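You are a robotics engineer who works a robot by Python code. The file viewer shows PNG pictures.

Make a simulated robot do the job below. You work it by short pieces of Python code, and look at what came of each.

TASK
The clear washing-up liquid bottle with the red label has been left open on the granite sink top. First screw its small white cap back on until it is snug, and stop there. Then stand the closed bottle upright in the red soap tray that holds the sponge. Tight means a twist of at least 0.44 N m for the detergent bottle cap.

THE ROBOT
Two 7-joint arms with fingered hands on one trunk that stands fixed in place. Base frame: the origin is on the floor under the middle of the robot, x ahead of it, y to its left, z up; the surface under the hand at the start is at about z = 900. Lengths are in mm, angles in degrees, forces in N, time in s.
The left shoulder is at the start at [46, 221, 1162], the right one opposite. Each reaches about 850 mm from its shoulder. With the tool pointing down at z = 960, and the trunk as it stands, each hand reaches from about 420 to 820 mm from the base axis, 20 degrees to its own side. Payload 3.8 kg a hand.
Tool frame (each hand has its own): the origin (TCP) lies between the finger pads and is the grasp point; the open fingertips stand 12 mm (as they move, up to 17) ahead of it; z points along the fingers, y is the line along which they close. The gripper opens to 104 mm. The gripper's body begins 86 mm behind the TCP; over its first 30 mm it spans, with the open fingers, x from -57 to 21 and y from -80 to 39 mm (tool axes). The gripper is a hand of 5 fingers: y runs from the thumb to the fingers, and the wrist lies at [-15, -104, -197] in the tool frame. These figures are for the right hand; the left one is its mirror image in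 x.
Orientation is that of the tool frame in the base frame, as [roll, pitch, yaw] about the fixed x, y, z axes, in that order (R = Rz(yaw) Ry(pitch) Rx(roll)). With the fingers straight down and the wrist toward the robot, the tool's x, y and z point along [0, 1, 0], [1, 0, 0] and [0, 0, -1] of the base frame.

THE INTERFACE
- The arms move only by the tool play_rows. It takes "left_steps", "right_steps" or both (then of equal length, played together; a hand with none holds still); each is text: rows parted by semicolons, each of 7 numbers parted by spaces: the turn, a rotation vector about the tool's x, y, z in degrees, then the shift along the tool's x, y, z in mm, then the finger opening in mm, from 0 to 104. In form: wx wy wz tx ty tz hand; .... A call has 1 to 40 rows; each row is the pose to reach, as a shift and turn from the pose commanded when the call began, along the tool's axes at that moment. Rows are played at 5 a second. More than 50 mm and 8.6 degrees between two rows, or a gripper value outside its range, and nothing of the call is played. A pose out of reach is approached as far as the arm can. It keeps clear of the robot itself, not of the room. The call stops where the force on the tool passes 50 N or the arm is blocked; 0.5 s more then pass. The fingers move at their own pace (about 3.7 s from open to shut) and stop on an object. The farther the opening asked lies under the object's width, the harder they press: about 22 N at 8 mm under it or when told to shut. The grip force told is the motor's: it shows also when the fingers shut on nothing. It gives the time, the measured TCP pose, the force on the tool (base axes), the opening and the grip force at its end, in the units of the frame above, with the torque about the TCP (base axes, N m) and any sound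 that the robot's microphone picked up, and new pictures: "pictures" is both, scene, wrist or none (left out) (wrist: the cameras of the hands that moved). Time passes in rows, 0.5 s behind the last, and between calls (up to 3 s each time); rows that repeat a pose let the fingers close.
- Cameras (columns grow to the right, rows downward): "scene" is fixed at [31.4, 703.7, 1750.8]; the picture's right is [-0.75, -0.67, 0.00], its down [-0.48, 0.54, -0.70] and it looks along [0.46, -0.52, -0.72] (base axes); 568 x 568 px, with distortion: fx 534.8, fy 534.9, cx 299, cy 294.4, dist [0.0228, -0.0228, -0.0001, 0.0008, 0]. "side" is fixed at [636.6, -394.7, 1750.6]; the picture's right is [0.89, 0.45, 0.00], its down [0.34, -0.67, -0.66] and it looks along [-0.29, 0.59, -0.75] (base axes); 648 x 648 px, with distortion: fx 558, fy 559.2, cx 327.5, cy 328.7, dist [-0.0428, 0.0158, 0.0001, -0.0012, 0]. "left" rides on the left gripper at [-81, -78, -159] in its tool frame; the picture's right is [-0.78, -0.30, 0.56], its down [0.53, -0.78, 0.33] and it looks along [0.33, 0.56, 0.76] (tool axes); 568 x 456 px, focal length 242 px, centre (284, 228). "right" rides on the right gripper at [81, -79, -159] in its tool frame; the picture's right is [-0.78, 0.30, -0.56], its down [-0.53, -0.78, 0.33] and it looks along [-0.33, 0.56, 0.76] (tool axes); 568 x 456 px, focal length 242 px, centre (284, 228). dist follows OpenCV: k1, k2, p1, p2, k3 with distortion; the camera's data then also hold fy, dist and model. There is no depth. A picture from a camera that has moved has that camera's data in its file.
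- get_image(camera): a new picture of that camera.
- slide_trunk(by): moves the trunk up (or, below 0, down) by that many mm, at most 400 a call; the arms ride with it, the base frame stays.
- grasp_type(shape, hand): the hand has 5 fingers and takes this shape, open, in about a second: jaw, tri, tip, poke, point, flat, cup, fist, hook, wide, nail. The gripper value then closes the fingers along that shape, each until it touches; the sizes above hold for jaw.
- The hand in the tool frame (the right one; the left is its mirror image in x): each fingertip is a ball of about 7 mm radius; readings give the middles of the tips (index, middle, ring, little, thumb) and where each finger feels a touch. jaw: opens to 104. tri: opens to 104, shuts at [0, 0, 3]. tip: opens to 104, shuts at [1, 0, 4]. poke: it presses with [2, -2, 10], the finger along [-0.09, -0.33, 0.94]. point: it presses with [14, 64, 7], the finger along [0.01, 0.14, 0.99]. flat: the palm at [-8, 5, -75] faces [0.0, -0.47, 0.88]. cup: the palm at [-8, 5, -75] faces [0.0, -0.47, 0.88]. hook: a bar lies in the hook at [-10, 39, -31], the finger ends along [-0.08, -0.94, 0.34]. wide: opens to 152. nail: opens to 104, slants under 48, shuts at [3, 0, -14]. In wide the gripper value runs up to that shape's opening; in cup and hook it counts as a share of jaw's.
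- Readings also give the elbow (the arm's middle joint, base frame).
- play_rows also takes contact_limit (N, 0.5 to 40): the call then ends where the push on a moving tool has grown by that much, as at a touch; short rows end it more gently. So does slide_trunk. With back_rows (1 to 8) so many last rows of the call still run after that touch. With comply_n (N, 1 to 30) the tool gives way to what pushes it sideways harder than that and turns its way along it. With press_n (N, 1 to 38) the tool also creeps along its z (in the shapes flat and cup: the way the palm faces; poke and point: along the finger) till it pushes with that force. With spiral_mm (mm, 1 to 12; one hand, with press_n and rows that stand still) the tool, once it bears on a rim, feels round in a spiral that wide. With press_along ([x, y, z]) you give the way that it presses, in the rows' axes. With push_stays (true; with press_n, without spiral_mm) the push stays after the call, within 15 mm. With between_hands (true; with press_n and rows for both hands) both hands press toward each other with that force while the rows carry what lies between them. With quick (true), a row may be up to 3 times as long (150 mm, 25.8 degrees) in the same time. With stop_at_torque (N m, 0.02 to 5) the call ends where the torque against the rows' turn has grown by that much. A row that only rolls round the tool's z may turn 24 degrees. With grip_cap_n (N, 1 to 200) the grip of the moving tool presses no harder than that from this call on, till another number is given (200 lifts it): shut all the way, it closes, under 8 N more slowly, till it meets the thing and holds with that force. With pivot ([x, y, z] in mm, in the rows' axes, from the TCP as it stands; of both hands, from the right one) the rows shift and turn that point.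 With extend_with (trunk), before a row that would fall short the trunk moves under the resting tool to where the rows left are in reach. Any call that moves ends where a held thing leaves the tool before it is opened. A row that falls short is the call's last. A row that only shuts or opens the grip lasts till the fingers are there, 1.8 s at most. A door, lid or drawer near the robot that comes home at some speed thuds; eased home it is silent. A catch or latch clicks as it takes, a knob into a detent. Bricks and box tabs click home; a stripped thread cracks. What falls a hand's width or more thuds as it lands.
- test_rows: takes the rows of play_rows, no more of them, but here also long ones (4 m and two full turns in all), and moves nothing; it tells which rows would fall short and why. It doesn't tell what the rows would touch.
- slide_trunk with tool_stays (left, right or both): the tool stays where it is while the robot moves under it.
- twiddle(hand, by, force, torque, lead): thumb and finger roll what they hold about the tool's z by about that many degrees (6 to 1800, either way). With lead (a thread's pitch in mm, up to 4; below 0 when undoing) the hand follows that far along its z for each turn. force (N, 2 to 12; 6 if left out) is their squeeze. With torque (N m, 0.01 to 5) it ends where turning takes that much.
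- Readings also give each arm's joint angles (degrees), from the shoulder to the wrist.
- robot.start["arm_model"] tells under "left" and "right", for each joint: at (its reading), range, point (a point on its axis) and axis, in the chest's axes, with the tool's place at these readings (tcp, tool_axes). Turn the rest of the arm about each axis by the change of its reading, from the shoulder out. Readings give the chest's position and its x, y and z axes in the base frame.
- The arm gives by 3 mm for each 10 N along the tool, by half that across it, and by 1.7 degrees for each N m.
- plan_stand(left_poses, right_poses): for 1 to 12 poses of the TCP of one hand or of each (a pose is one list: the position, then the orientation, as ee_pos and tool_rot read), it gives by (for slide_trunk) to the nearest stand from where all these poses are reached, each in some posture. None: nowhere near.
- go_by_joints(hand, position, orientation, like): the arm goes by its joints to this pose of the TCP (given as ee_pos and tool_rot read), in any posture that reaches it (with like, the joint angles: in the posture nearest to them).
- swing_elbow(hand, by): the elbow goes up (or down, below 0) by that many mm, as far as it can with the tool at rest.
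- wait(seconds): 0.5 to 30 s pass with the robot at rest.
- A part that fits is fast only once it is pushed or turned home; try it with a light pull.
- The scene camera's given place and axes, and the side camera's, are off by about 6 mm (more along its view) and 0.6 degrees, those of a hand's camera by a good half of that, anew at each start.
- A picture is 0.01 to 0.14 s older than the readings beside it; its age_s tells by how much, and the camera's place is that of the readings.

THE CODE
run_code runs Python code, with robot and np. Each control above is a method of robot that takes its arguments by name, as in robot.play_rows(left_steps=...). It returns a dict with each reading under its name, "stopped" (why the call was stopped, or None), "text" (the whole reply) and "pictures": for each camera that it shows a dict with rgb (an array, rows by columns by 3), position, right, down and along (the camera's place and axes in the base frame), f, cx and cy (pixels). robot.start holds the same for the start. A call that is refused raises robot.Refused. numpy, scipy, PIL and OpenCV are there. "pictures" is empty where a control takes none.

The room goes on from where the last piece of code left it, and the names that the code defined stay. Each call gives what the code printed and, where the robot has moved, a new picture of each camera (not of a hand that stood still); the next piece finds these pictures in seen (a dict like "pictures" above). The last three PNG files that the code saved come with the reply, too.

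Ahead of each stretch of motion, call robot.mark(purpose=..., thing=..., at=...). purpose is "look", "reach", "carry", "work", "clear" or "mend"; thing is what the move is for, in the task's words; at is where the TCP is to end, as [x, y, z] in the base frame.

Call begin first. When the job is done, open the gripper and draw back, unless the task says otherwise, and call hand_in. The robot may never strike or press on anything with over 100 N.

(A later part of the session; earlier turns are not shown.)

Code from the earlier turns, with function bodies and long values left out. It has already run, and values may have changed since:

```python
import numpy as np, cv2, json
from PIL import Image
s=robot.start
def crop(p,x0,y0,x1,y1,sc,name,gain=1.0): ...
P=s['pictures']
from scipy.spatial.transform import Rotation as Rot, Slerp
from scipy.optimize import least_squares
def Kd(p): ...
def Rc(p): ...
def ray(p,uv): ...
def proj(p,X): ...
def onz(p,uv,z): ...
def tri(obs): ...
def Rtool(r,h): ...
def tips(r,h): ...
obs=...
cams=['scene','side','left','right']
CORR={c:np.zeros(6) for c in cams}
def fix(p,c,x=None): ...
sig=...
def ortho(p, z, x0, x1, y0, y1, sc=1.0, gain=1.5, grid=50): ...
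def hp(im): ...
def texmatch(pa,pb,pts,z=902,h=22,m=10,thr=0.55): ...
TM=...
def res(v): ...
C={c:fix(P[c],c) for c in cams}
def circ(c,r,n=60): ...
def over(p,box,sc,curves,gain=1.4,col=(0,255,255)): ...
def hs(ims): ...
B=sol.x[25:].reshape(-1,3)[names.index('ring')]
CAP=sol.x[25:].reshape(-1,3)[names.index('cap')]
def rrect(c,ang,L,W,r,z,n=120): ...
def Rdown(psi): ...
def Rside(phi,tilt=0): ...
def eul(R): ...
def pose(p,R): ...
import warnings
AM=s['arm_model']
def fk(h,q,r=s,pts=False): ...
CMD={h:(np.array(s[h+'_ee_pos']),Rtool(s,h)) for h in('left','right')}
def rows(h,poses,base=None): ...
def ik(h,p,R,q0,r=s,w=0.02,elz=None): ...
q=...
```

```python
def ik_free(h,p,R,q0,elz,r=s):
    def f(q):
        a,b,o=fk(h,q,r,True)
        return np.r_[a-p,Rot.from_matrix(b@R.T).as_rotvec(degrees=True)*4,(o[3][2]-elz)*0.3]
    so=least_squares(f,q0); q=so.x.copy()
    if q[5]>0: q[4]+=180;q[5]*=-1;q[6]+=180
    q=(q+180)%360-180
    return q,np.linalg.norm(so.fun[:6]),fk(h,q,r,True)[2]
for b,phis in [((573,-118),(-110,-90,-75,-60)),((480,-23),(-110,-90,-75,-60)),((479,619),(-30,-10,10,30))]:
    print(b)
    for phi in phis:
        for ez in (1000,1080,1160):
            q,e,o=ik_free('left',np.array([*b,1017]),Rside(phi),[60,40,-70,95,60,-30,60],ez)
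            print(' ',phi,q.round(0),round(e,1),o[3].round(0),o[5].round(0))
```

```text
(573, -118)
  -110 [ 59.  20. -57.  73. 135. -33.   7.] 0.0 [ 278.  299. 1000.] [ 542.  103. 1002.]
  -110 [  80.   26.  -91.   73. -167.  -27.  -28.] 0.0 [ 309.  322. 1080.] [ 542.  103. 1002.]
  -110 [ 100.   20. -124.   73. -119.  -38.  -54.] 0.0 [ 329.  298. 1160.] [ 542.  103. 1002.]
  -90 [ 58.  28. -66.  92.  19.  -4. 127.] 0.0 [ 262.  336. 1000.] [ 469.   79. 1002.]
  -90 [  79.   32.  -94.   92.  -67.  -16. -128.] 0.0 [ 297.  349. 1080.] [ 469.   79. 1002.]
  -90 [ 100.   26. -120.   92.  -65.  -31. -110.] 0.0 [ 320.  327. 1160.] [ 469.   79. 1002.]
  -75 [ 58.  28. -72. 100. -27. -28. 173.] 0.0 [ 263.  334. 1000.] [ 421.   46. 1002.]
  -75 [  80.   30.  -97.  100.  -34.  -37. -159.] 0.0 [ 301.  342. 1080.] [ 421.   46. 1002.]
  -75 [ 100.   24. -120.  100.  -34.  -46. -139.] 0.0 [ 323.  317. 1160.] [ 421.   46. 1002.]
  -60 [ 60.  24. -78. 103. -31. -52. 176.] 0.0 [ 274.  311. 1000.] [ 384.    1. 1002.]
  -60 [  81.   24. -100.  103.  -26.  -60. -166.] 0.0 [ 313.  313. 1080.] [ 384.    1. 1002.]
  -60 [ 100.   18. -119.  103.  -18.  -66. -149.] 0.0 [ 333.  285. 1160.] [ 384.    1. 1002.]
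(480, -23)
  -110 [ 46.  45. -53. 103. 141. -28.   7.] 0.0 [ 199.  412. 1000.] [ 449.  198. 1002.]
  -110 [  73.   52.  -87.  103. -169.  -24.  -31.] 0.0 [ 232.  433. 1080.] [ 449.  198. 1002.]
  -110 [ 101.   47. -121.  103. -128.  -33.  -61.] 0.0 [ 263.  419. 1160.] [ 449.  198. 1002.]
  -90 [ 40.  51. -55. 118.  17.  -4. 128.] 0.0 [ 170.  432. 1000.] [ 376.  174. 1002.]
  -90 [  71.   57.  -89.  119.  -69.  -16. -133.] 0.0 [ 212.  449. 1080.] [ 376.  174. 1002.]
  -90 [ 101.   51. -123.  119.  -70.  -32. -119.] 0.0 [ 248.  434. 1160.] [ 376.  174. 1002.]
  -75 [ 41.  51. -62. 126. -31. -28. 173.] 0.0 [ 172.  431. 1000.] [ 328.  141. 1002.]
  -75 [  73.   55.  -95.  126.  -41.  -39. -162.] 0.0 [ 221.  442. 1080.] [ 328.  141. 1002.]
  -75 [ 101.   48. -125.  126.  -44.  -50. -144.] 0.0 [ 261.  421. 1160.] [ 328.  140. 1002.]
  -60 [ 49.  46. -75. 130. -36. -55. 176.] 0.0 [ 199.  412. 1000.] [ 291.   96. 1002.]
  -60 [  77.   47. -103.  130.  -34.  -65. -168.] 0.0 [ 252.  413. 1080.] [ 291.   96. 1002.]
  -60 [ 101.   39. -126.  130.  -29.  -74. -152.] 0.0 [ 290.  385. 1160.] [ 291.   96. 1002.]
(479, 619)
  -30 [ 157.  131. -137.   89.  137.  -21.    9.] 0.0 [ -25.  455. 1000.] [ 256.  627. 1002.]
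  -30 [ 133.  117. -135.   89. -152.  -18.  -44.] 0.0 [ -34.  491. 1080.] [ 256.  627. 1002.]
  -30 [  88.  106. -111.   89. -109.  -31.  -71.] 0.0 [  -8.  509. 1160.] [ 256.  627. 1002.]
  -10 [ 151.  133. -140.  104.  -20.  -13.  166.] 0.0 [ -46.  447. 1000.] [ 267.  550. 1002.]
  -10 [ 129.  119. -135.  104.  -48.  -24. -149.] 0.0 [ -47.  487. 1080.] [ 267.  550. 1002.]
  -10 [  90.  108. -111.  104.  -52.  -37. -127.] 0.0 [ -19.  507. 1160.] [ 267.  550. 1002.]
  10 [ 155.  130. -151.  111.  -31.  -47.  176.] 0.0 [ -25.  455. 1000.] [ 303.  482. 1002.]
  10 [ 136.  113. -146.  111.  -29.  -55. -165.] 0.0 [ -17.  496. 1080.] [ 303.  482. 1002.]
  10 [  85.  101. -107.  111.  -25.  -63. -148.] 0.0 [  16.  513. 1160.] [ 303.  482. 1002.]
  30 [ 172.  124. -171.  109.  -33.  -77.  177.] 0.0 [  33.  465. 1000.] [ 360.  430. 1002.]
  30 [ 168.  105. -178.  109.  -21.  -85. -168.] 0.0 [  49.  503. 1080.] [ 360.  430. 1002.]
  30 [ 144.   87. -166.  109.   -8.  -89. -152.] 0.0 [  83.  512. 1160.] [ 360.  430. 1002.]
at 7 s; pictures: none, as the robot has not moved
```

```python
PHI=-78; RL=Rside(PHI)
G=np.array([B[0],B[1],1017])-4*RL[:,2]
PRE=G-85*RL[:,2]+[0,0,15]
qL,e,o=ik('left',PRE,RL,[80,35,-97,100,140,35,25],w=0.001,elz=1100); print(PRE,qL.round(0),e,o[3])
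q0=np.array(s['left_joint angles'])
tap=np.linspace([574,276,1085],[580,284,1125],4).tolist()+np.linspace([580,284,1125],[715,384,1120],10).tolist()
hp_=np.array([[0,-62,3],[0,62,3],[45,60,-19],[0,60,-60],[50,40,-90],[-81,-78,-159],[15,-104,-197],[15,-30,-110]])
for t in np.linspace(0,1,11):
    p,R,o=fk('left',q0*(1-t)+qL*t,s,True); W=p+hp_@R.T
    print(round(t,1),p.round(0),o[3].round(0),'tap',np.linalg.norm(W[:,None]-np.array(tap),axis=2).min().round(0),'ymin',W[:,1].min().round(0),'rcam',np.linalg.norm(W-[498,-72,1413],axis=1).min().round(0))
cur=[circ([475,-18,901],22)]
Image.fromarray(np.hstack([ortho(C[c],901,350,650,-200,100,1.6) for c in('scene','right','left')])).save('b.png')
```

```text
[ 554.55  -30.89 1032.  ] [ 81.  48. -97. 111. 137.  28.  29.] 7.208790299739937e-06 [ 254.73  417.8  1100.  ]
0.0 [ 491.  230. 1286.] [ 263.  408. 1226.] tap 169.0 ymin 149.0 rcam 239.0
0.1 [ 517.  174. 1254.] [ 266.  409. 1214.] tap 164.0 ymin 123.0 rcam 210.0
0.2 [ 528.  117. 1221.] [ 268.  409. 1202.] tap 180.0 ymin 96.0 rcam 190.0
0.3 [ 529.   63. 1192.] [ 269.  410. 1189.] tap 215.0 ymin 35.0 rcam 182.0
0.4 [ 523.   15. 1168.] [ 270.  410. 1176.] tap 230.0 ymin -16.0 rcam 184.0
0.5 [ 515.  -23. 1151.] [ 270.  411. 1163.] tap 210.0 ymin -54.0 rcam 194.0
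0.6 [ 512.  -50. 1137.] [ 268.  412. 1150.] tap 189.0 ymin -78.0 rcam 212.0
0.7 [ 515.  -64. 1123.] [ 266.  413. 1137.] tap 181.0 ymin -86.0 rcam 238.0
0.8 [ 525.  -66. 1103.] [ 263.  415. 1125.] tap 181.0 ymin -79.0 rcam 271.0
0.9 [ 540.  -55. 1074.] [ 259.  416. 1112.] tap 195.0 ymin -59.0 rcam 310.0
1.0 [ 555.  -31. 1032.] [ 255.  418. 1100.] tap 213.0 ymin -47.0 rcam 354.0
at 7 s; pictures: b.png
```

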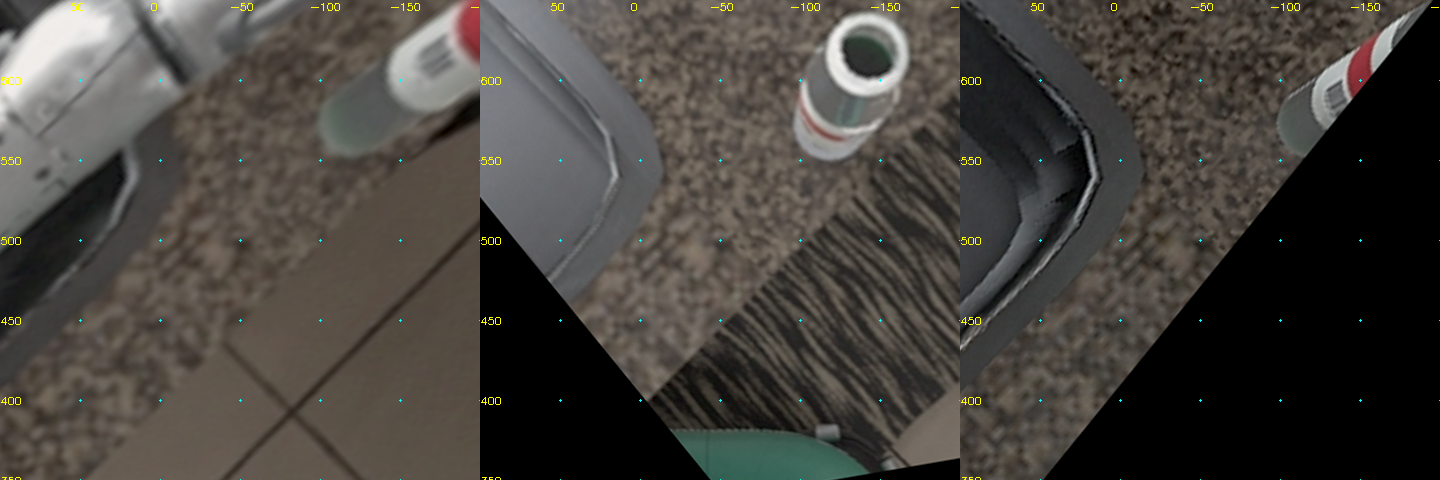

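```python
for back in (85,120,150):
    PRE=G-back*RL[:,2]+[0,0,15]
    qL,e,o=ik('left',PRE,RL,[80,35,-97,100,140,35,25],w=0.001,elz=1110)
    dm=[]
    for t in np.linspace(0,1,41):
        p,R,o=fk('left',q0*(1-t)+qL*t,s,True); W=p+hp_@R.T
        dm.append(np.linalg.norm(W[:,None]-np.linspace([*B[:2],900],[*B[:2],1098],30),axis=2).min())
    print(back,PRE,qL.round(0),min(dm))
```

```text
85 [ 554.55  -30.89 1032.  ] [  85.   48. -101.  111.  136.   29.   32.] 40.938290545917674
120 [ 547.27    3.35 1032.  ] [ 83.  54. -99. 114. 130.  26.  36.] 66.49609072014829
150 [ 541.04   32.69 1032.  ] [ 81.  60. -97. 116. 124.  23.  41.] 94.98320152946346
at 7 s; pictures: none, as the robot has not moved
```

```python
robot.mark(purpose='reach',thing='washing-up liquid bottle',at=[float(a) for a in G])
r=robot.go_by_joints(hand='left',position=[float(a) for a in PRE],orientation=[float(a) for a in eul(RL)],like=[float(a) for a in qL])
print(r['text'])
CMD['left']=(PRE.copy(),RL.copy())
```

```text
time: 10.5
left_ee_pos: [541.7, 32.9, 1032.0]
left_tool_rot: [-158.9, 89.9, 123.1]
left_force: [-0.4, -0.5, -0.4]
left_wrist_torque: [0.02, 0.04, 0.01]
left_gripper_width: 103.8
left_grip_force: 0.1
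left_shape: jaw
left_fingertips: [[-5.8, 57.0, 3.7], [10.2, 58.8, 4.4], [28.1, 59.9, -0.2], [42.9, 56.7, -18.7], [-0.3, -59.2, 1.9]]
left_joint angles: [77.4, 59.9, -92.8, 115.8, 125.8, 21.5, 38.3]
left_elbow: [209.3, 456.7, 1101.7]
right_ee_pos: [577.1, -153.8, 1254.9]
right_tool_rot: [-179.9, 0.0, 90.1]
right_force: [-0.1, -0.3, 0.6]
right_wrist_torque: [0.0, 0.03, -0.02]
right_gripper_width: 103.8
right_grip_force: 0.0
right_shape: jaw
right_fingertips: [[6.4, 58.1, 2.5], [-11.5, 58.7, 3.5], [-27.8, 59.1, -1.2], [-42.9, 57.1, -19.4], [-0.1, -58.4, 2.4]]
right_joint angles: [114.4, 32.8, -64.3, 78.6, -109.3, 100.6, -139.8]
right_elbow: [288.9, -356.6, 1252.7]
trunk travel left (down, up): [-239.0, 217.0]
chest position: [6.7, -0.3, 1167.4]
chest axes: [[0.9922, 0.0, -0.1244], [0.0, 1.0, 0.0], [0.1244, 0.0, 0.9922]]
at 11 s; pictures: scene, left, side
```

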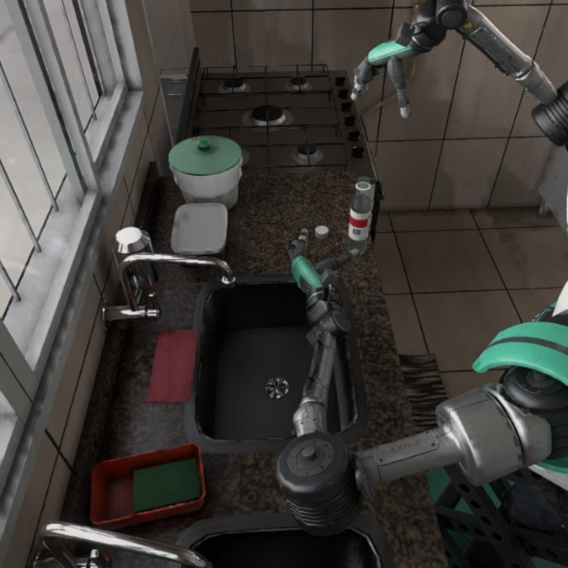

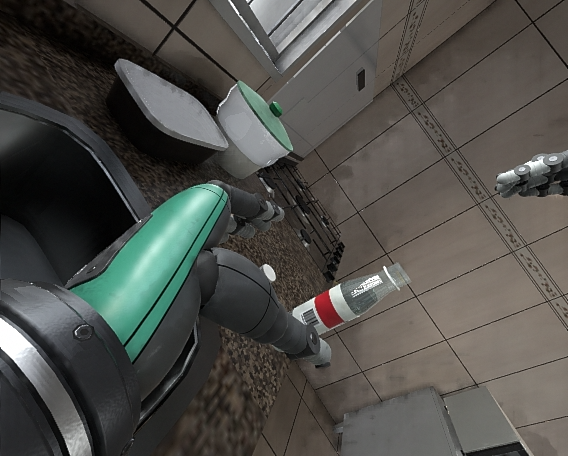

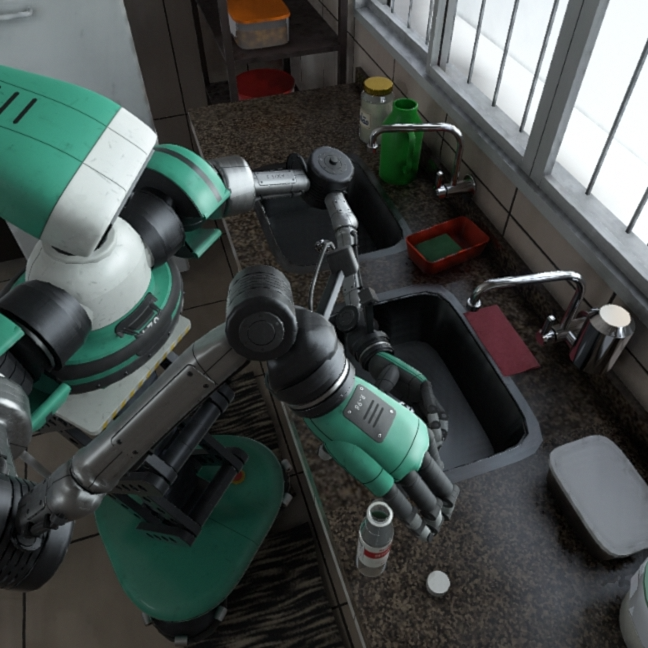

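```python
P1=dict(seen); r1=r
C1={c:fix(P1[c],c) for c in P1}
cur=[circ([B[0],B[1],z],rr,40) for z,rr in[(902,21),(950,22),(1025,22),(B[2],17),(1098,14)]]+[circ(CAP,16,30),circ([CAP[0],CAP[1],901],16,30)]
Image.fromarray(over(C1['left'],(250,240,430,370),7,cur)).save('a.png')
Image.fromarray(over(C1['scene'],(280,165,390,290),8,cur+[tips(r,'left')])).save('b.png')
Image.fromarray(hs([over(C1['scene'],(335,60,425,130),7,[tips(r,'right')]),over(C1['left'],(480,140,568,215),7,[tips(r,'right')])])).save('c.png')
print(P1['left']['position'],P['left']['position'])
for rr,pp in((s,P),(r1,P1)):
    R=Rtool(rr,'left'); print(R.T@(pp['left']['position']-rr['left_ee_pos']), (Rc(pp['left'])@R).round(4).tolist())
print('tap2',tri([(C1['scene'],(48,528)),(C1['side'],(459,130))]),tri([(C1['scene'],(196,560)),(C1['side'],(381,129))]))
```

```text
[ 431.6  169.6 1114. ] [ 411.2  147.  1443. ]
[ -83.27  -79.3  -156.65] [[-0.7749, -0.2952, 0.5589], [0.5352, -0.7769, 0.3317], [0.3363, 0.5562, 0.76]]
[ -81.7   -79.32 -156.74] [[-0.7758, -0.2948, 0.5578], [0.5343, -0.7773, 0.3322], [0.3356, 0.5558, 0.7606]]
tap2 (array([ 400.41,  715.72, 1126.35]), [array([-2.7, -1.1]), array([-1.4,  0.7])]) (array([ 249.94,  629.45, 1133.58]), [array([-6.3, -2.1]), array([-3.3,  0.8])])
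at 11 s; pictures: a.png, b.png, c.png
```

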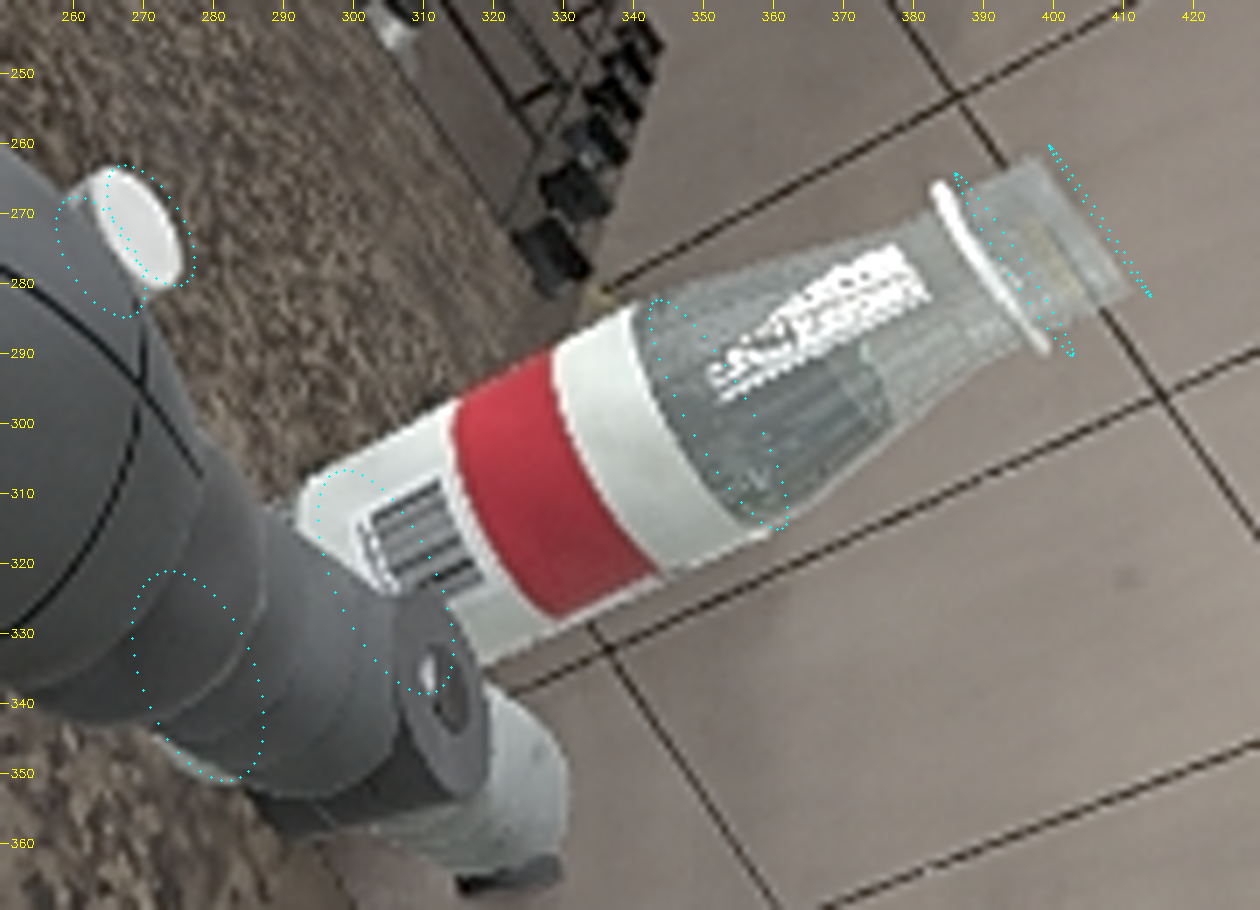

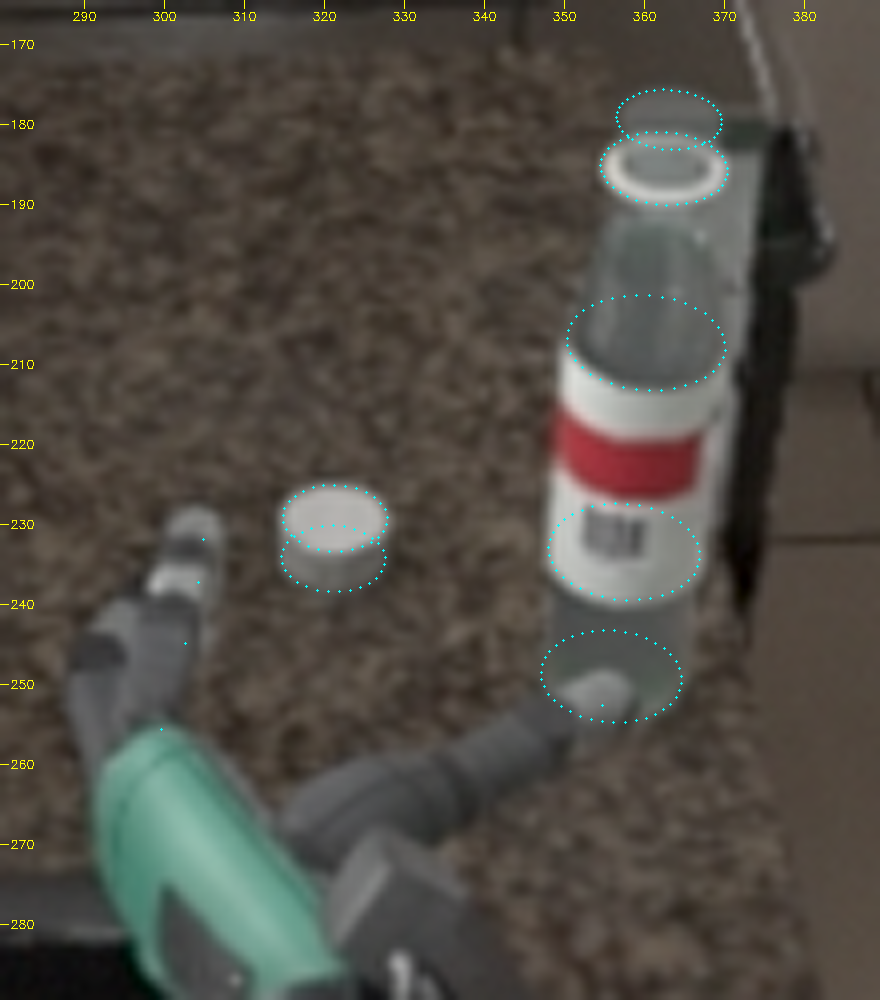

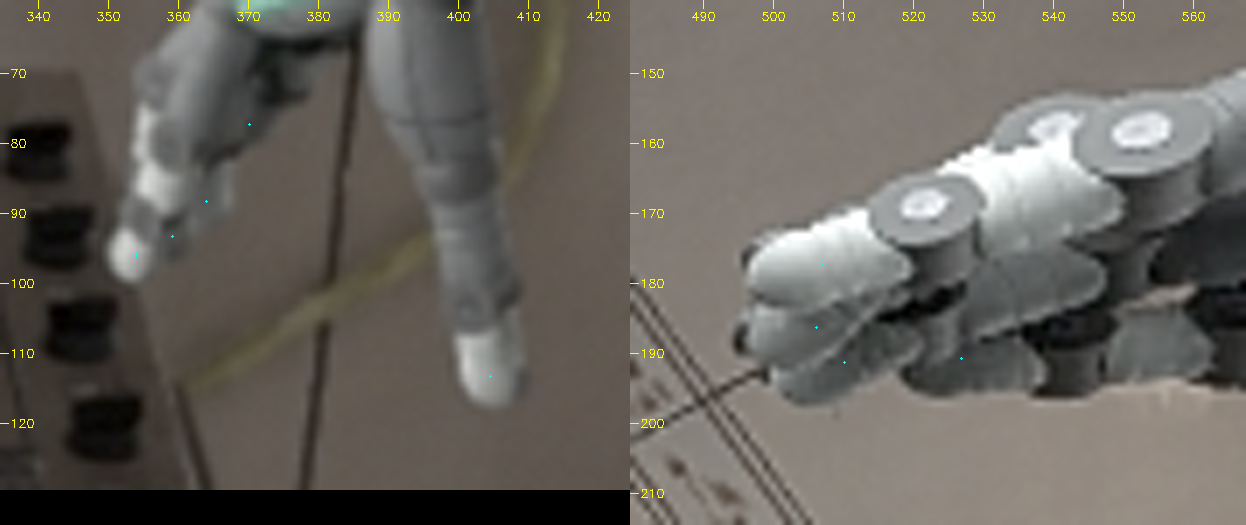

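```python
PIC={'scene':(P['scene'],'scene'),'side':(P['side'],'side'),'left':(P['left'],'left'),'right':(P['right'],'right'),'left1':(P1['left'],'left')}
obs['cap']+= [('left1',(269,272)),('scene',(321.2,229.1))]
obs['ring']+=[('left1',(391.2,277.5))]
KN=[('scene',tips(r1,'right')[0],(353.3,96)),('scene',tips(r1,'right')[4],(404.3,113.5)),('scene',tips(r1,'left')[4],(354.5,252.5)),('scene',tips(r1,'left')[0],(304,232))]
def BA():
    global PT,ZC
    names=[n for n in obs if n not in('t2','knob')]
    hk=[k for k in PIC if PIC[k][1] in('left','right')]
    X0=np.array([tri([(fix(*PIC[c]),uv) for c,uv in obs[n]])[0] for n in names])
    n0=25+3*len(hk)
    def res(v):
        Cc={}
        for k,(p,c) in PIC.items():
            i=cams.index(c); Cc[k]=fix(p,c,v[6*i:6*i+6])
            if k in hk: j=25+3*hk.index(k); Cc[k]['position']=Cc[k]['position']+v[j:j+3]
        z=v[24]; X=v[n0:].reshape(-1,3); r=[]
        for n,x in zip(names,X):
            for c,uv in obs[n]: r+=list((proj(Cc[c],x)[0]-uv)/(0.3 if n in('cap','ring') else .6))
        for c,x,uv in KN: r+=list((proj(Cc[c],x)[0]-uv)/1.0)
        for a,b,ua,ub in TM: r+=list((onz(Cc[a],ua,z)-onz(Cc[b],ub,z))[:2]/0.8)
        for i,c in enumerate(cams): r+=list(v[6*i:6*i+6]/sig[c])
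        r+=list(v[25:n0]/0.6); r.append((z-900)/2)
        return np.array(r)
    sol=least_squares(res,np.r_[np.concatenate([CORR[c] for c in cams]),900.5,np.zeros(n0-25),X0.ravel()],loss='soft_l1')
    for i,c in enumerate(cams): CORR[c]=sol.x[6*i:6*i+6]
    PT=dict(zip(names,sol.x[n0:].reshape(-1,3))); ZC=sol.x[24]
    print(sol.cost,sol.x[:24].reshape(4,6),ZC,sol.x[25:n0]); print({k:PT[k] for k in PT if k in('cap','ring','spA','spB','ring2')})
BA()
B=PT['ring']; CAP=PT['cap']
G=np.array([B[0],B[1],1016])-4*RL[:,2]
def ease(n): 
    t=np.linspace(0,1,n+1)[1:]; return t*t*(3-2*t)
path=[(PRE+(G-PRE)*t,RL,70) for t in ease(8)]
print(robot.test_rows(left_steps=rows('left',path))['text'])
```

```text
24.030118097269625 [[ 4.96  1.53  4.4   0.05 -0.1   0.04]
 [ 2.91  0.15  0.54  0.32  0.03 -0.15]
 [-1.92  0.37  2.71  0.01  0.05 -0.06]
 [ 1.12  6.37  2.19 -0.01  0.2   0.03]] 899.4493404047428 [ 0.33  0.38  0.21 -0.07 -0.19 -0.06 -0.2  -0.27  0.19]
{'spA': array([491.73, 578.14, 929.42]), 'spB': array([436.07, 617.29, 928.66]), 'cap': array([ 671.41, -106.71,  915.6 ]), 'ring': array([ 573.03, -119.13, 1081.43])}
every row is in reach
left fingertips at the last pose, as now bent (base frame): [[630.0, -106.0, 1022.0], [631.0, -107.0, 1005.0], [631.0, -103.0, 988.0], [624.0, -85.0, 973.0], [515.0, -129.0, 1016.0]]
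at 14 s; pictures: scene, side
```

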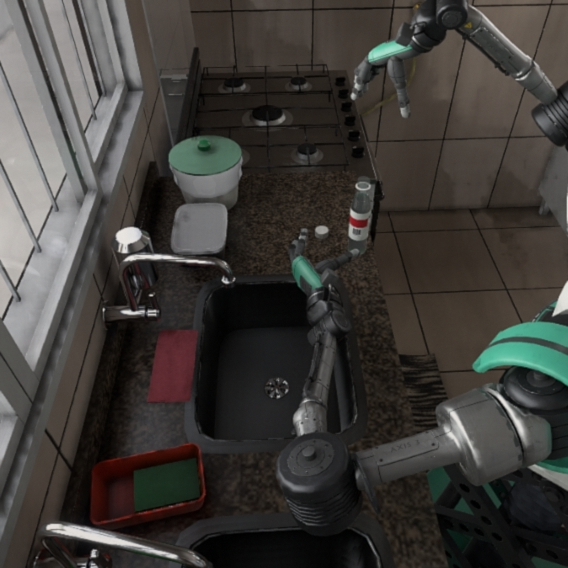

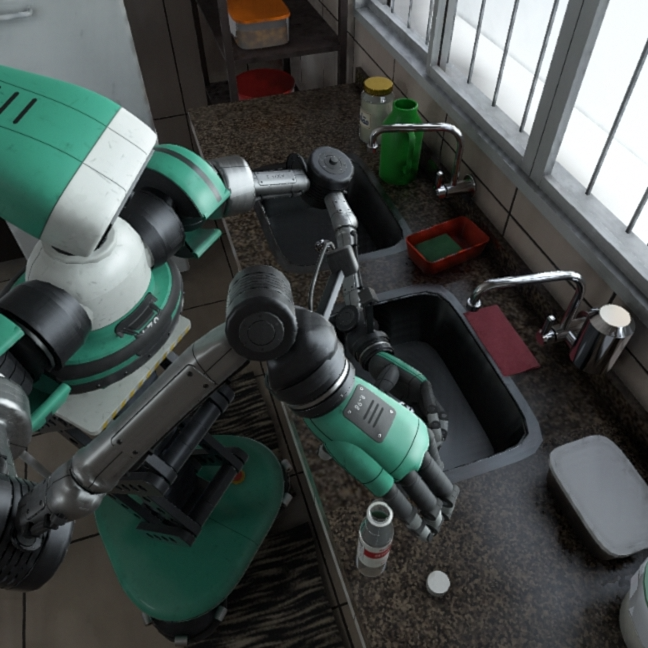

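```python
def show(r,hands=('left','right')):
    print('t',r['time'],'stopped:',r['stopped'])
    for l in r['text'].split('\n'):
        if any(l.startswith(h) for h in hands) or not l.startswith(('left','right','time','trunk','chest axes')): print(l)
def play(left=None,right=None,quiet=False,**kw):
    a={}
    if left: a['left_steps']=rows('left',left)
    if right: a['right_steps']=rows('right',right)
    r=robot.play_rows(**a,**kw)
    for h,pa in(('left',left),('right',right)):
        if pa:
            if r['stopped'] or 'press_n' in kw or 'comply_n' in kw: CMD[h]=(np.array(r[h+'_ee_pos']),Rtool(r,h))
            else: CMD[h]=(np.array(pa[-1][0],float),pa[-1][1])
    if not quiet: show(r,[h for h,pa in(('left',left),('right',right)) if pa])
    return r
G[2]=1015
path=[(PRE+(G-PRE)*t,RL,66) for t in ease(8)]
r=play(left=path)
```

```text
t 18.7 stopped: None
left_ee_pos: [573.6, -115.3, 1016.1]
left_tool_rot: [-147.9, 89.8, 133.9]
left_force: [0.4, 0.8, 0.3]
left_wrist_torque: [0.01, -0.01, -0.02]
left_gripper_width: 66.6
left_grip_force: 0.0
left_shape: jaw
left_fingertips: [[-6.0, 38.7, 3.5], [10.6, 39.8, 4.0], [26.7, 40.8, 0.6], [43.3, 42.3, -12.2], [-0.7, -41.6, 3.0]]
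left_joint angles: [81.8, 31.0, -98.4, 99.2, 142.0, 32.6, 25.7]
left_elbow: [301.2, 347.6, 1089.4]
left joints allow a turn about the tool's z of: [170.0, -20.0]
chest position: [6.8, -0.3, 1166.9]
at 19 s; pictures: scene, left, side
```

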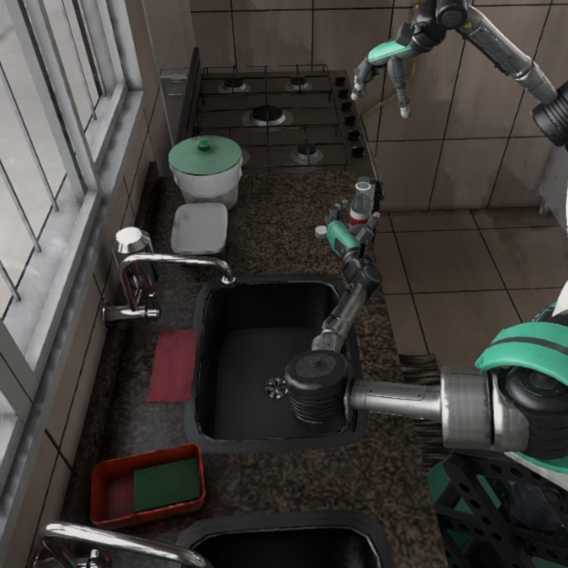

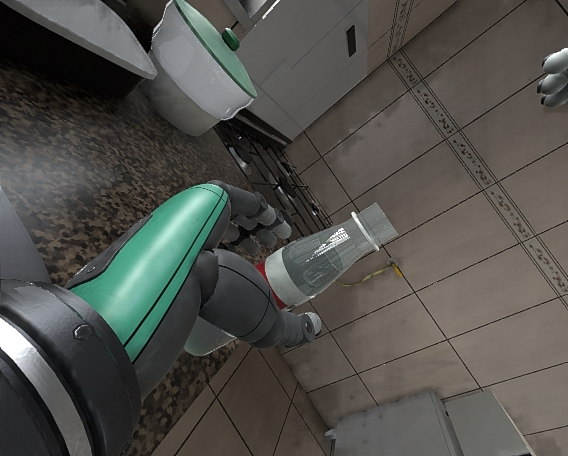

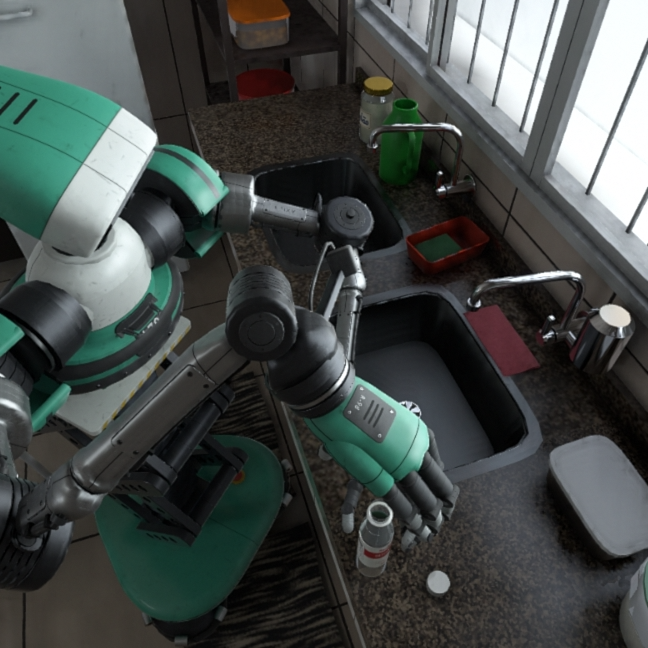

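```python
P2=dict(seen); r2=r
C2={c:fix(P2[c],c) for c in P2}
def bottle(b,dz=0): return [circ([b[0],b[1],z+dz],rr,40) for z,rr in[(900,21),(948,22),(1023.5,22),(1081.4,16.3),(1096,13.5)]]
cur=bottle(B)+[tips(r,'left')]
Image.fromarray(over(C2['left'],(230,180,420,360),6,cur)).save('a.png')
Image.fromarray(over(C2['side'],(325,470,440,590),8,cur)).save('b.png')
print(Rtool(r,'left').T@(B-r['left_ee_pos']))
```

```text
[-65.34  -1.46   3.44]
at 19 s; pictures: a.png, b.png
```

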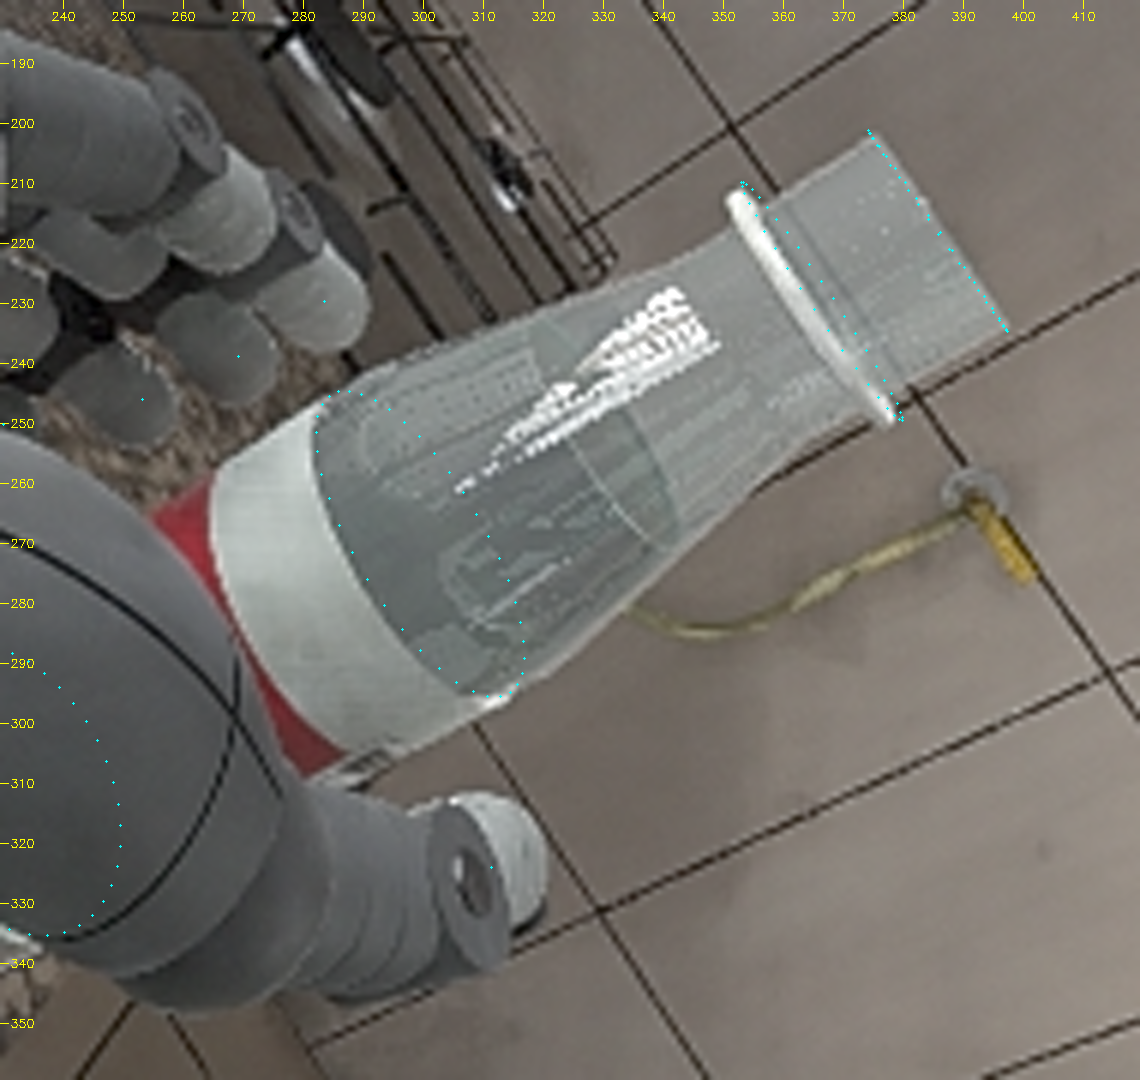

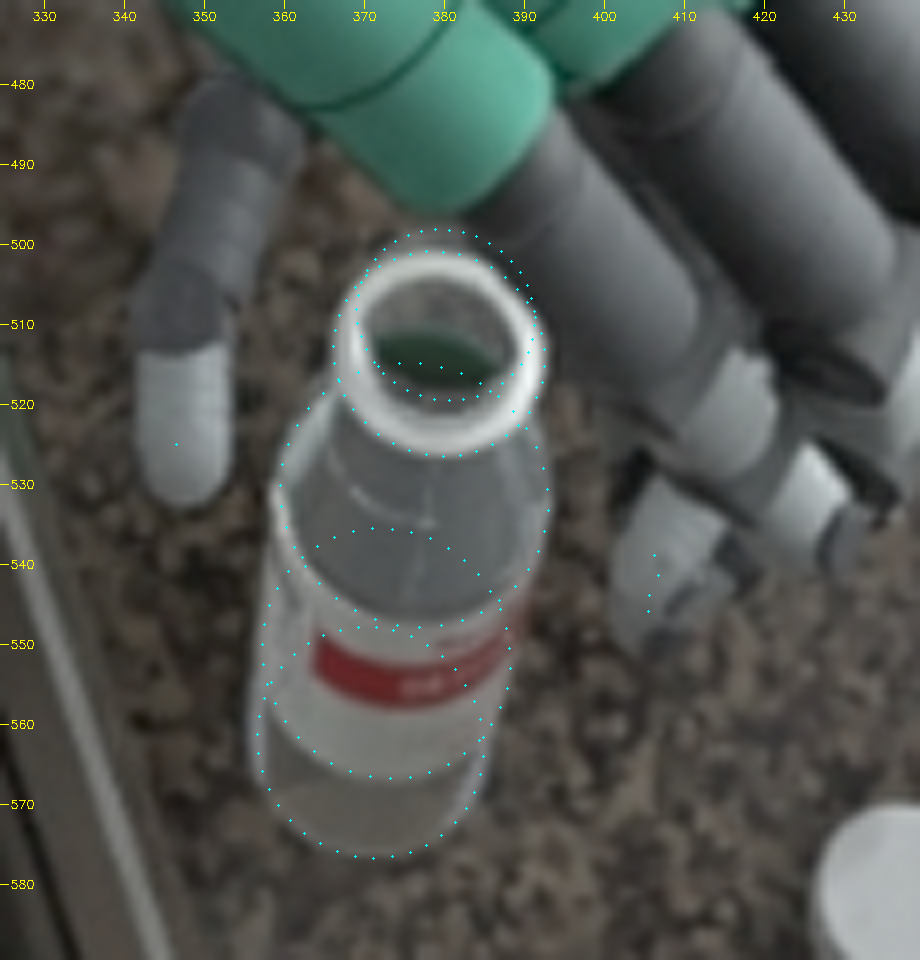

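```python
G2=G+2*RL[:,2]
r=play(left=[(G2,RL,54),(G2,RL,30),(G2,RL,30)])
```

```text
t 23.4 stopped: None
left_ee_pos: [573.6, -117.4, 1015.7]
left_tool_rot: [161.8, 89.7, 83.8]
left_force: [0.6, 0.7, 0.6]
left_mean force: [0.95, 0.02, 0.51]
left_wrist_torque: [0.0, -0.1, 0.01]
left_gripper_width: 33.6
left_grip_force: 13.3
left_shape: jaw
left_fingertips: [[-6.3, 24.0, 4.0], [10.8, 23.7, 3.7], [27.4, 26.2, -0.7], [43.7, 22.0, -11.2], [-0.3, -27.3, 3.4]]
left_touch: [[-6.2, 20.4, 2.6], [11.1, 19.9, 2.3], [27.5, 20.9, -0.8], [43.5, 18.0, -10.1], [0.2, -22.6, 0.5]]
left_joint angles: [81.6, 30.5, -98.3, 98.7, 141.8, 32.7, 25.6]
left_elbow: [300.4, 344.5, 1087.9]
left joints allow a turn about the tool's z of: [360.0, -20.0]
chest position: [7.0, -0.4, 1166.9]
at 23 s; pictures: scene, left, side
```

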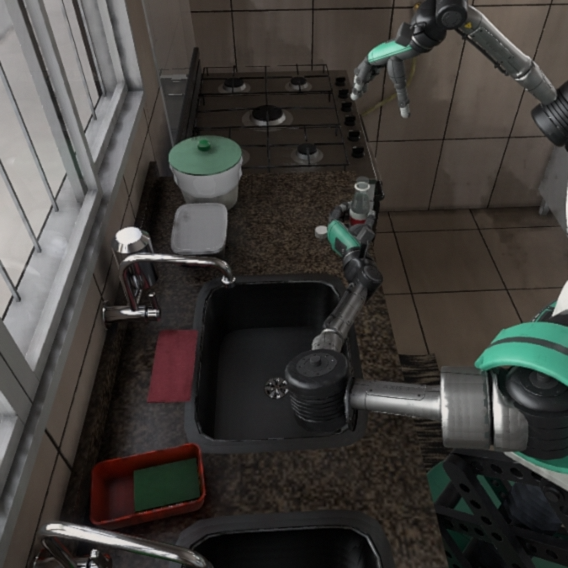

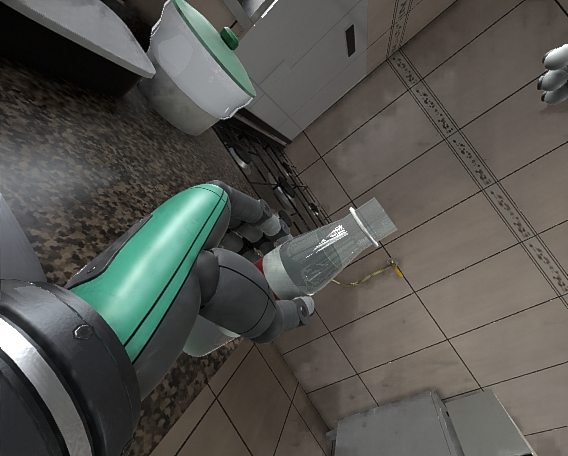

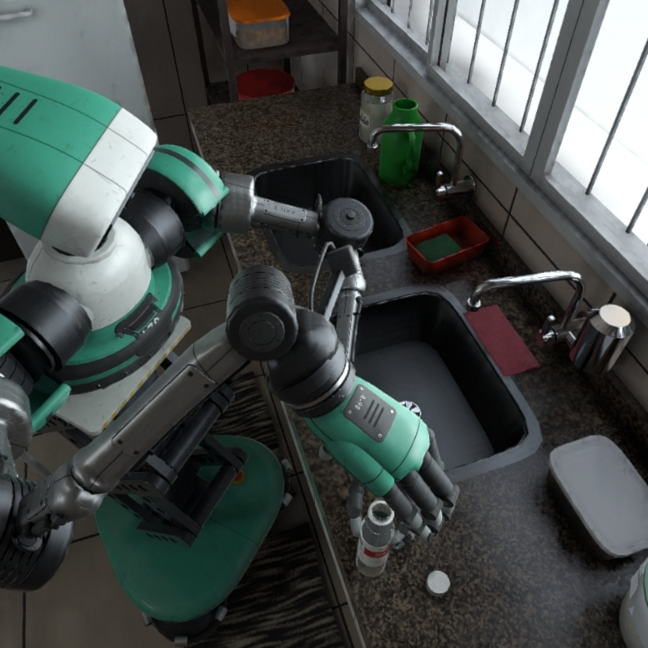

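```python
def bottle3(base,ring):
    a=np.array(ring)-base; a/=np.linalg.norm(a); u=np.cross([0,1,0],a); u/=np.linalg.norm(u); v=np.cross(a,u); t=np.linspace(0,2*np.pi,40)[:,None]
    return [np.array(base)+a*h+rr*(np.cos(t)*u+np.sin(t)*v) for h,rr in[(0.5,21),(48,22),(123.5,22),(181,16.3),(196,13.5)]]
def grab(cs=cams):
    return {c:robot.get_image(camera=c)['pictures'][c] for c in cs}
P3=grab(); r3=r
C3={c:fix(P3[c],c) for c in P3}
cur=bottle(B)
Image.fromarray(over(C3['left'],(170,180,420,370),5,cur)).save('a.png')
Image.fromarray(hs([over(C3['side'],(335,485,420,590),8,cur),over(C3['right'],(135,250,215,330),9,cur)])).save('b.png')
```

```text
at 27 s; pictures: a.png, b.png
```

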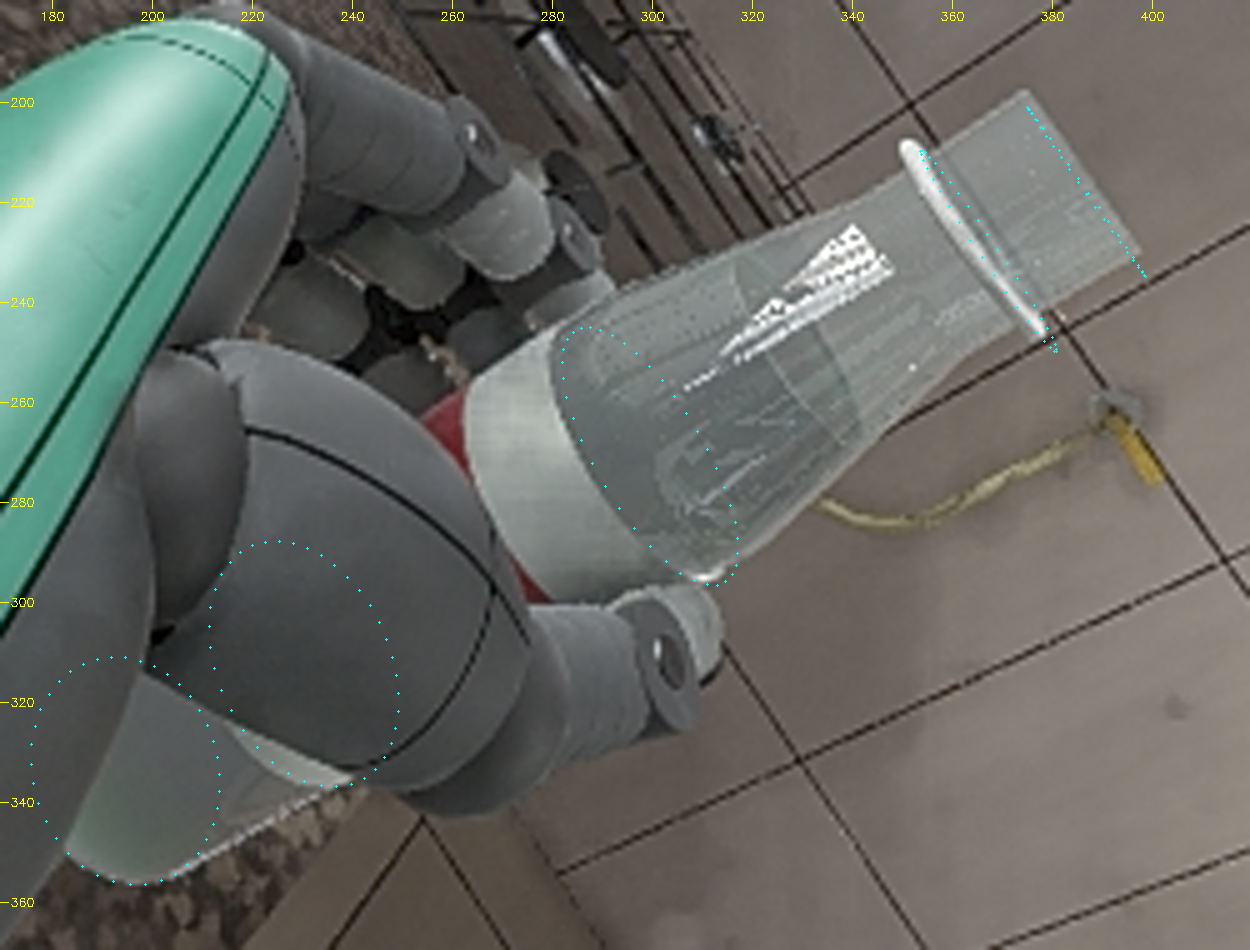

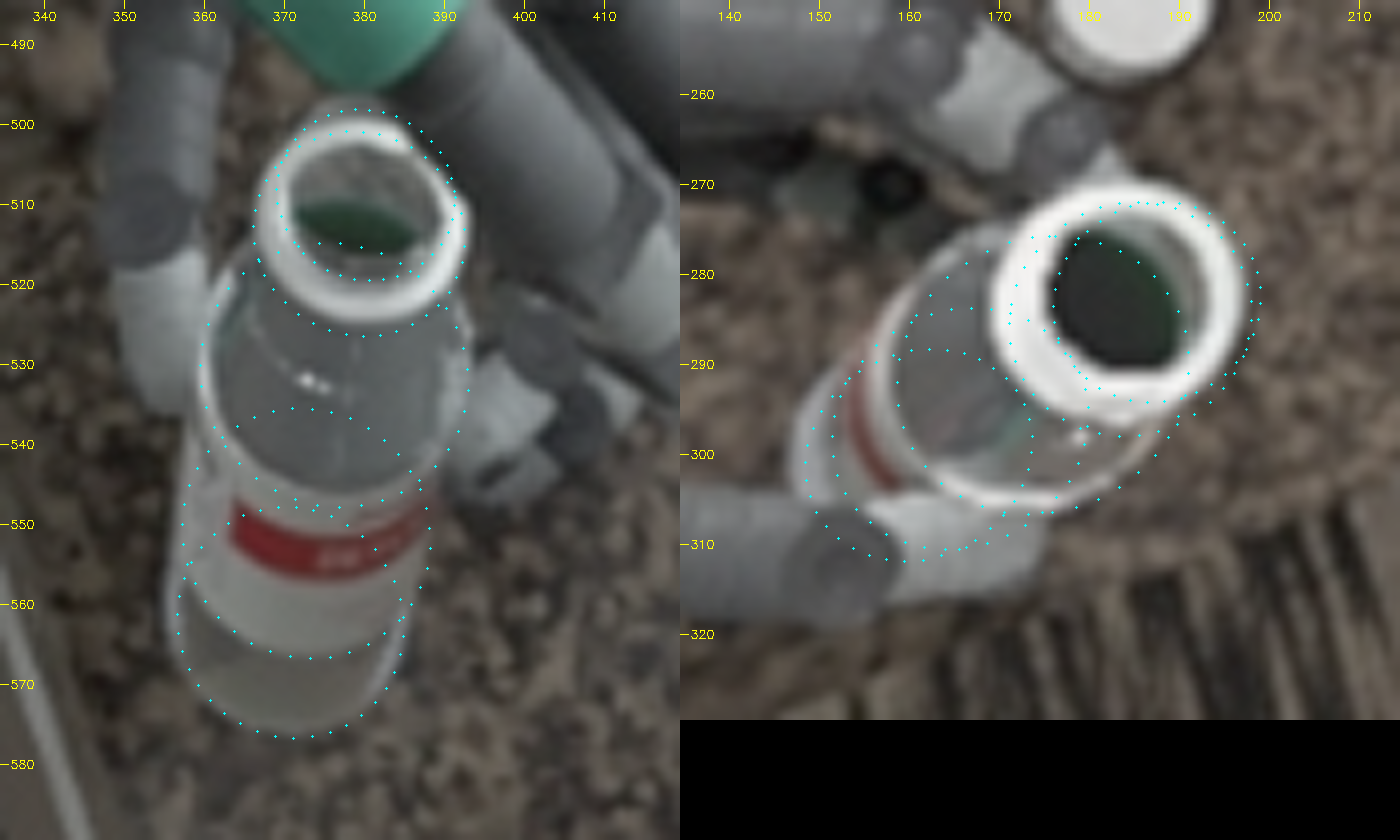

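```python
def slerp(R0,R1,t): return Slerp([0,1],Rot.from_matrix([R0,R1]))(float(np.clip(t,0,1))).as_matrix()
def sm(t): t=np.clip(t,0,1); return t*t*(3-2*t)
HB=np.array([475,-18.]); H=G2+np.r_[HB-B[:2],0]
robot.mark(purpose='reach',thing='small white cap',at=[float(CAP[0]),float(CAP[1]),913.0])
r=robot.grasp_type(shape='tri',hand='right'); show(r,['right'])
CMD['right']=(np.array([576.4,-153.6,1254.6]),Rdown(90.08))
n=12; pl=[];pr=[]
p0,R0=CMD['right']; T=np.array([CAP[0],CAP[1],1040])
for i in range(1,n+1):
    t=i/n
    pl.append((G2+(H-G2)*sm((i-2)/(n-2))+[0,0,10*sm(i/3)],RL,15))
    pr.append((np.r_[p0[:2]+(T-p0)[:2]*sm(t*1.2),p0[2]+(T[2]-p0[2])*sm(t)],slerp(R0,Rdown(110),sm(t)),56))
print(robot.test_rows(left_steps=rows('left',pl),right_steps=rows('right',pr))['text'])
t2=robot.test_rows(right_steps=rows('right',pr+[([CAP[0],CAP[1],912],Rdown(110),50)]))['text']; print(t2)
if 'every row' in t2:
    robot.mark(purpose='carry',thing='washing-up liquid bottle (out of the way to the cap)',at=[float(a) for a in H])
    r=play(left=pl,right=pr)
```

```text
t 27.5 stopped: None
right_ee_pos: [577.2, -153.5, 1254.8]
right_tool_rot: [-179.9, 0.0, 90.1]
right_force: [0.0, -0.4, 0.7]
right_wrist_torque: [0.0, 0.01, 0.0]
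right_gripper_width: 102.1
right_grip_force: 0.1
right_shape: tri
right_fingertips: [[7.6, 57.8, 3.6], [-8.2, 58.8, 3.1], [-25.4, -6.7, -51.7], [-36.5, -9.5, -54.8], [-0.1, -58.4, 2.4]]
right_joint angles: [114.5, 32.8, -64.3, 78.5, -109.3, 100.6, -139.8]
right_elbow: [288.9, -356.6, 1252.7]
chest position: [6.9, -0.3, 1166.9]
every row is in reach
left fingertips at the last pose, as now bent (base frame): [[499.0, -15.0, 1031.0], [499.0, -15.0, 1014.0], [500.0, -11.0, 998.0], [494.0, 0.0, 982.0], [448.0, -25.0, 1025.0]]
right fingertips at the last pose, as now bent (base frame): [[723.0, -79.0, 1037.0], [729.0, -95.0, 1036.0], [673.0, -133.0, 1092.0], [675.0, -145.0, 1096.0], [615.0, -127.0, 1038.0]]
every row is in reach
right fingertips at the last pose, as now bent (base frame): [[722.0, -79.0, 909.0], [729.0, -95.0, 908.0], [673.0, -133.0, 964.0], [676.0, -144.0, 969.0], [614.0, -127.0, 910.0]]
t 30.9 stopped: None
left_ee_pos: [474.6, -16.7, 1025.1]
left_tool_rot: [-129.3, 89.8, 152.8]
left_force: [0.7, -0.2, -3.0]
left_wrist_torque: [-0.01, 0.02, 0.0]
left_gripper_width: 32.5
left_grip_force: 22.2
left_shape: jaw
left_fingertips: [[-6.3, 24.0, 4.0], [10.8, 23.7, 3.7], [28.1, 25.2, -0.1], [43.0, 21.1, -11.4], [-1.2, -26.8, 2.5]]
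left_touch: [[-5.9, 20.2, 3.4], [11.7, 19.5, 3.1], [28.4, 19.5, -0.6], [42.0, 17.3, -11.2], [-1.1, -23.1, 0.0]]
left_joint angles: [80.5, 57.2, -101.7, 127.5, 136.0, 35.8, 24.7]
left_elbow: [218.6, 451.9, 1103.0]
right_ee_pos: [672.9, -108.9, 1041.3]
right_tool_rot: [-179.9, 0.0, 110.0]
right_force: [-0.1, 0.0, -0.2]
right_wrist_torque: [0.02, 0.0, 0.0]
right_gripper_width: 55.2
right_grip_force: 0.1
right_shape: tri
right_fingertips: [[8.7, 35.4, 4.0], [-7.2, 35.2, 3.4], [-24.6, -7.4, -55.3], [-36.7, -8.4, -62.0], [0.4, -35.5, 2.7]]
right_joint angles: [93.6, 28.5, -70.3, 69.7, -111.6, 70.8, -160.3]
right_elbow: [317.4, -336.2, 1154.8]
left joints allow a turn about the tool's z of: [290.0, -20.0]
right joints allow a turn about the tool's z of: [90.0, -10.0]
chest position: [7.1, -0.3, 1166.7]
at 31 s; pictures: scene, right, left, side
```

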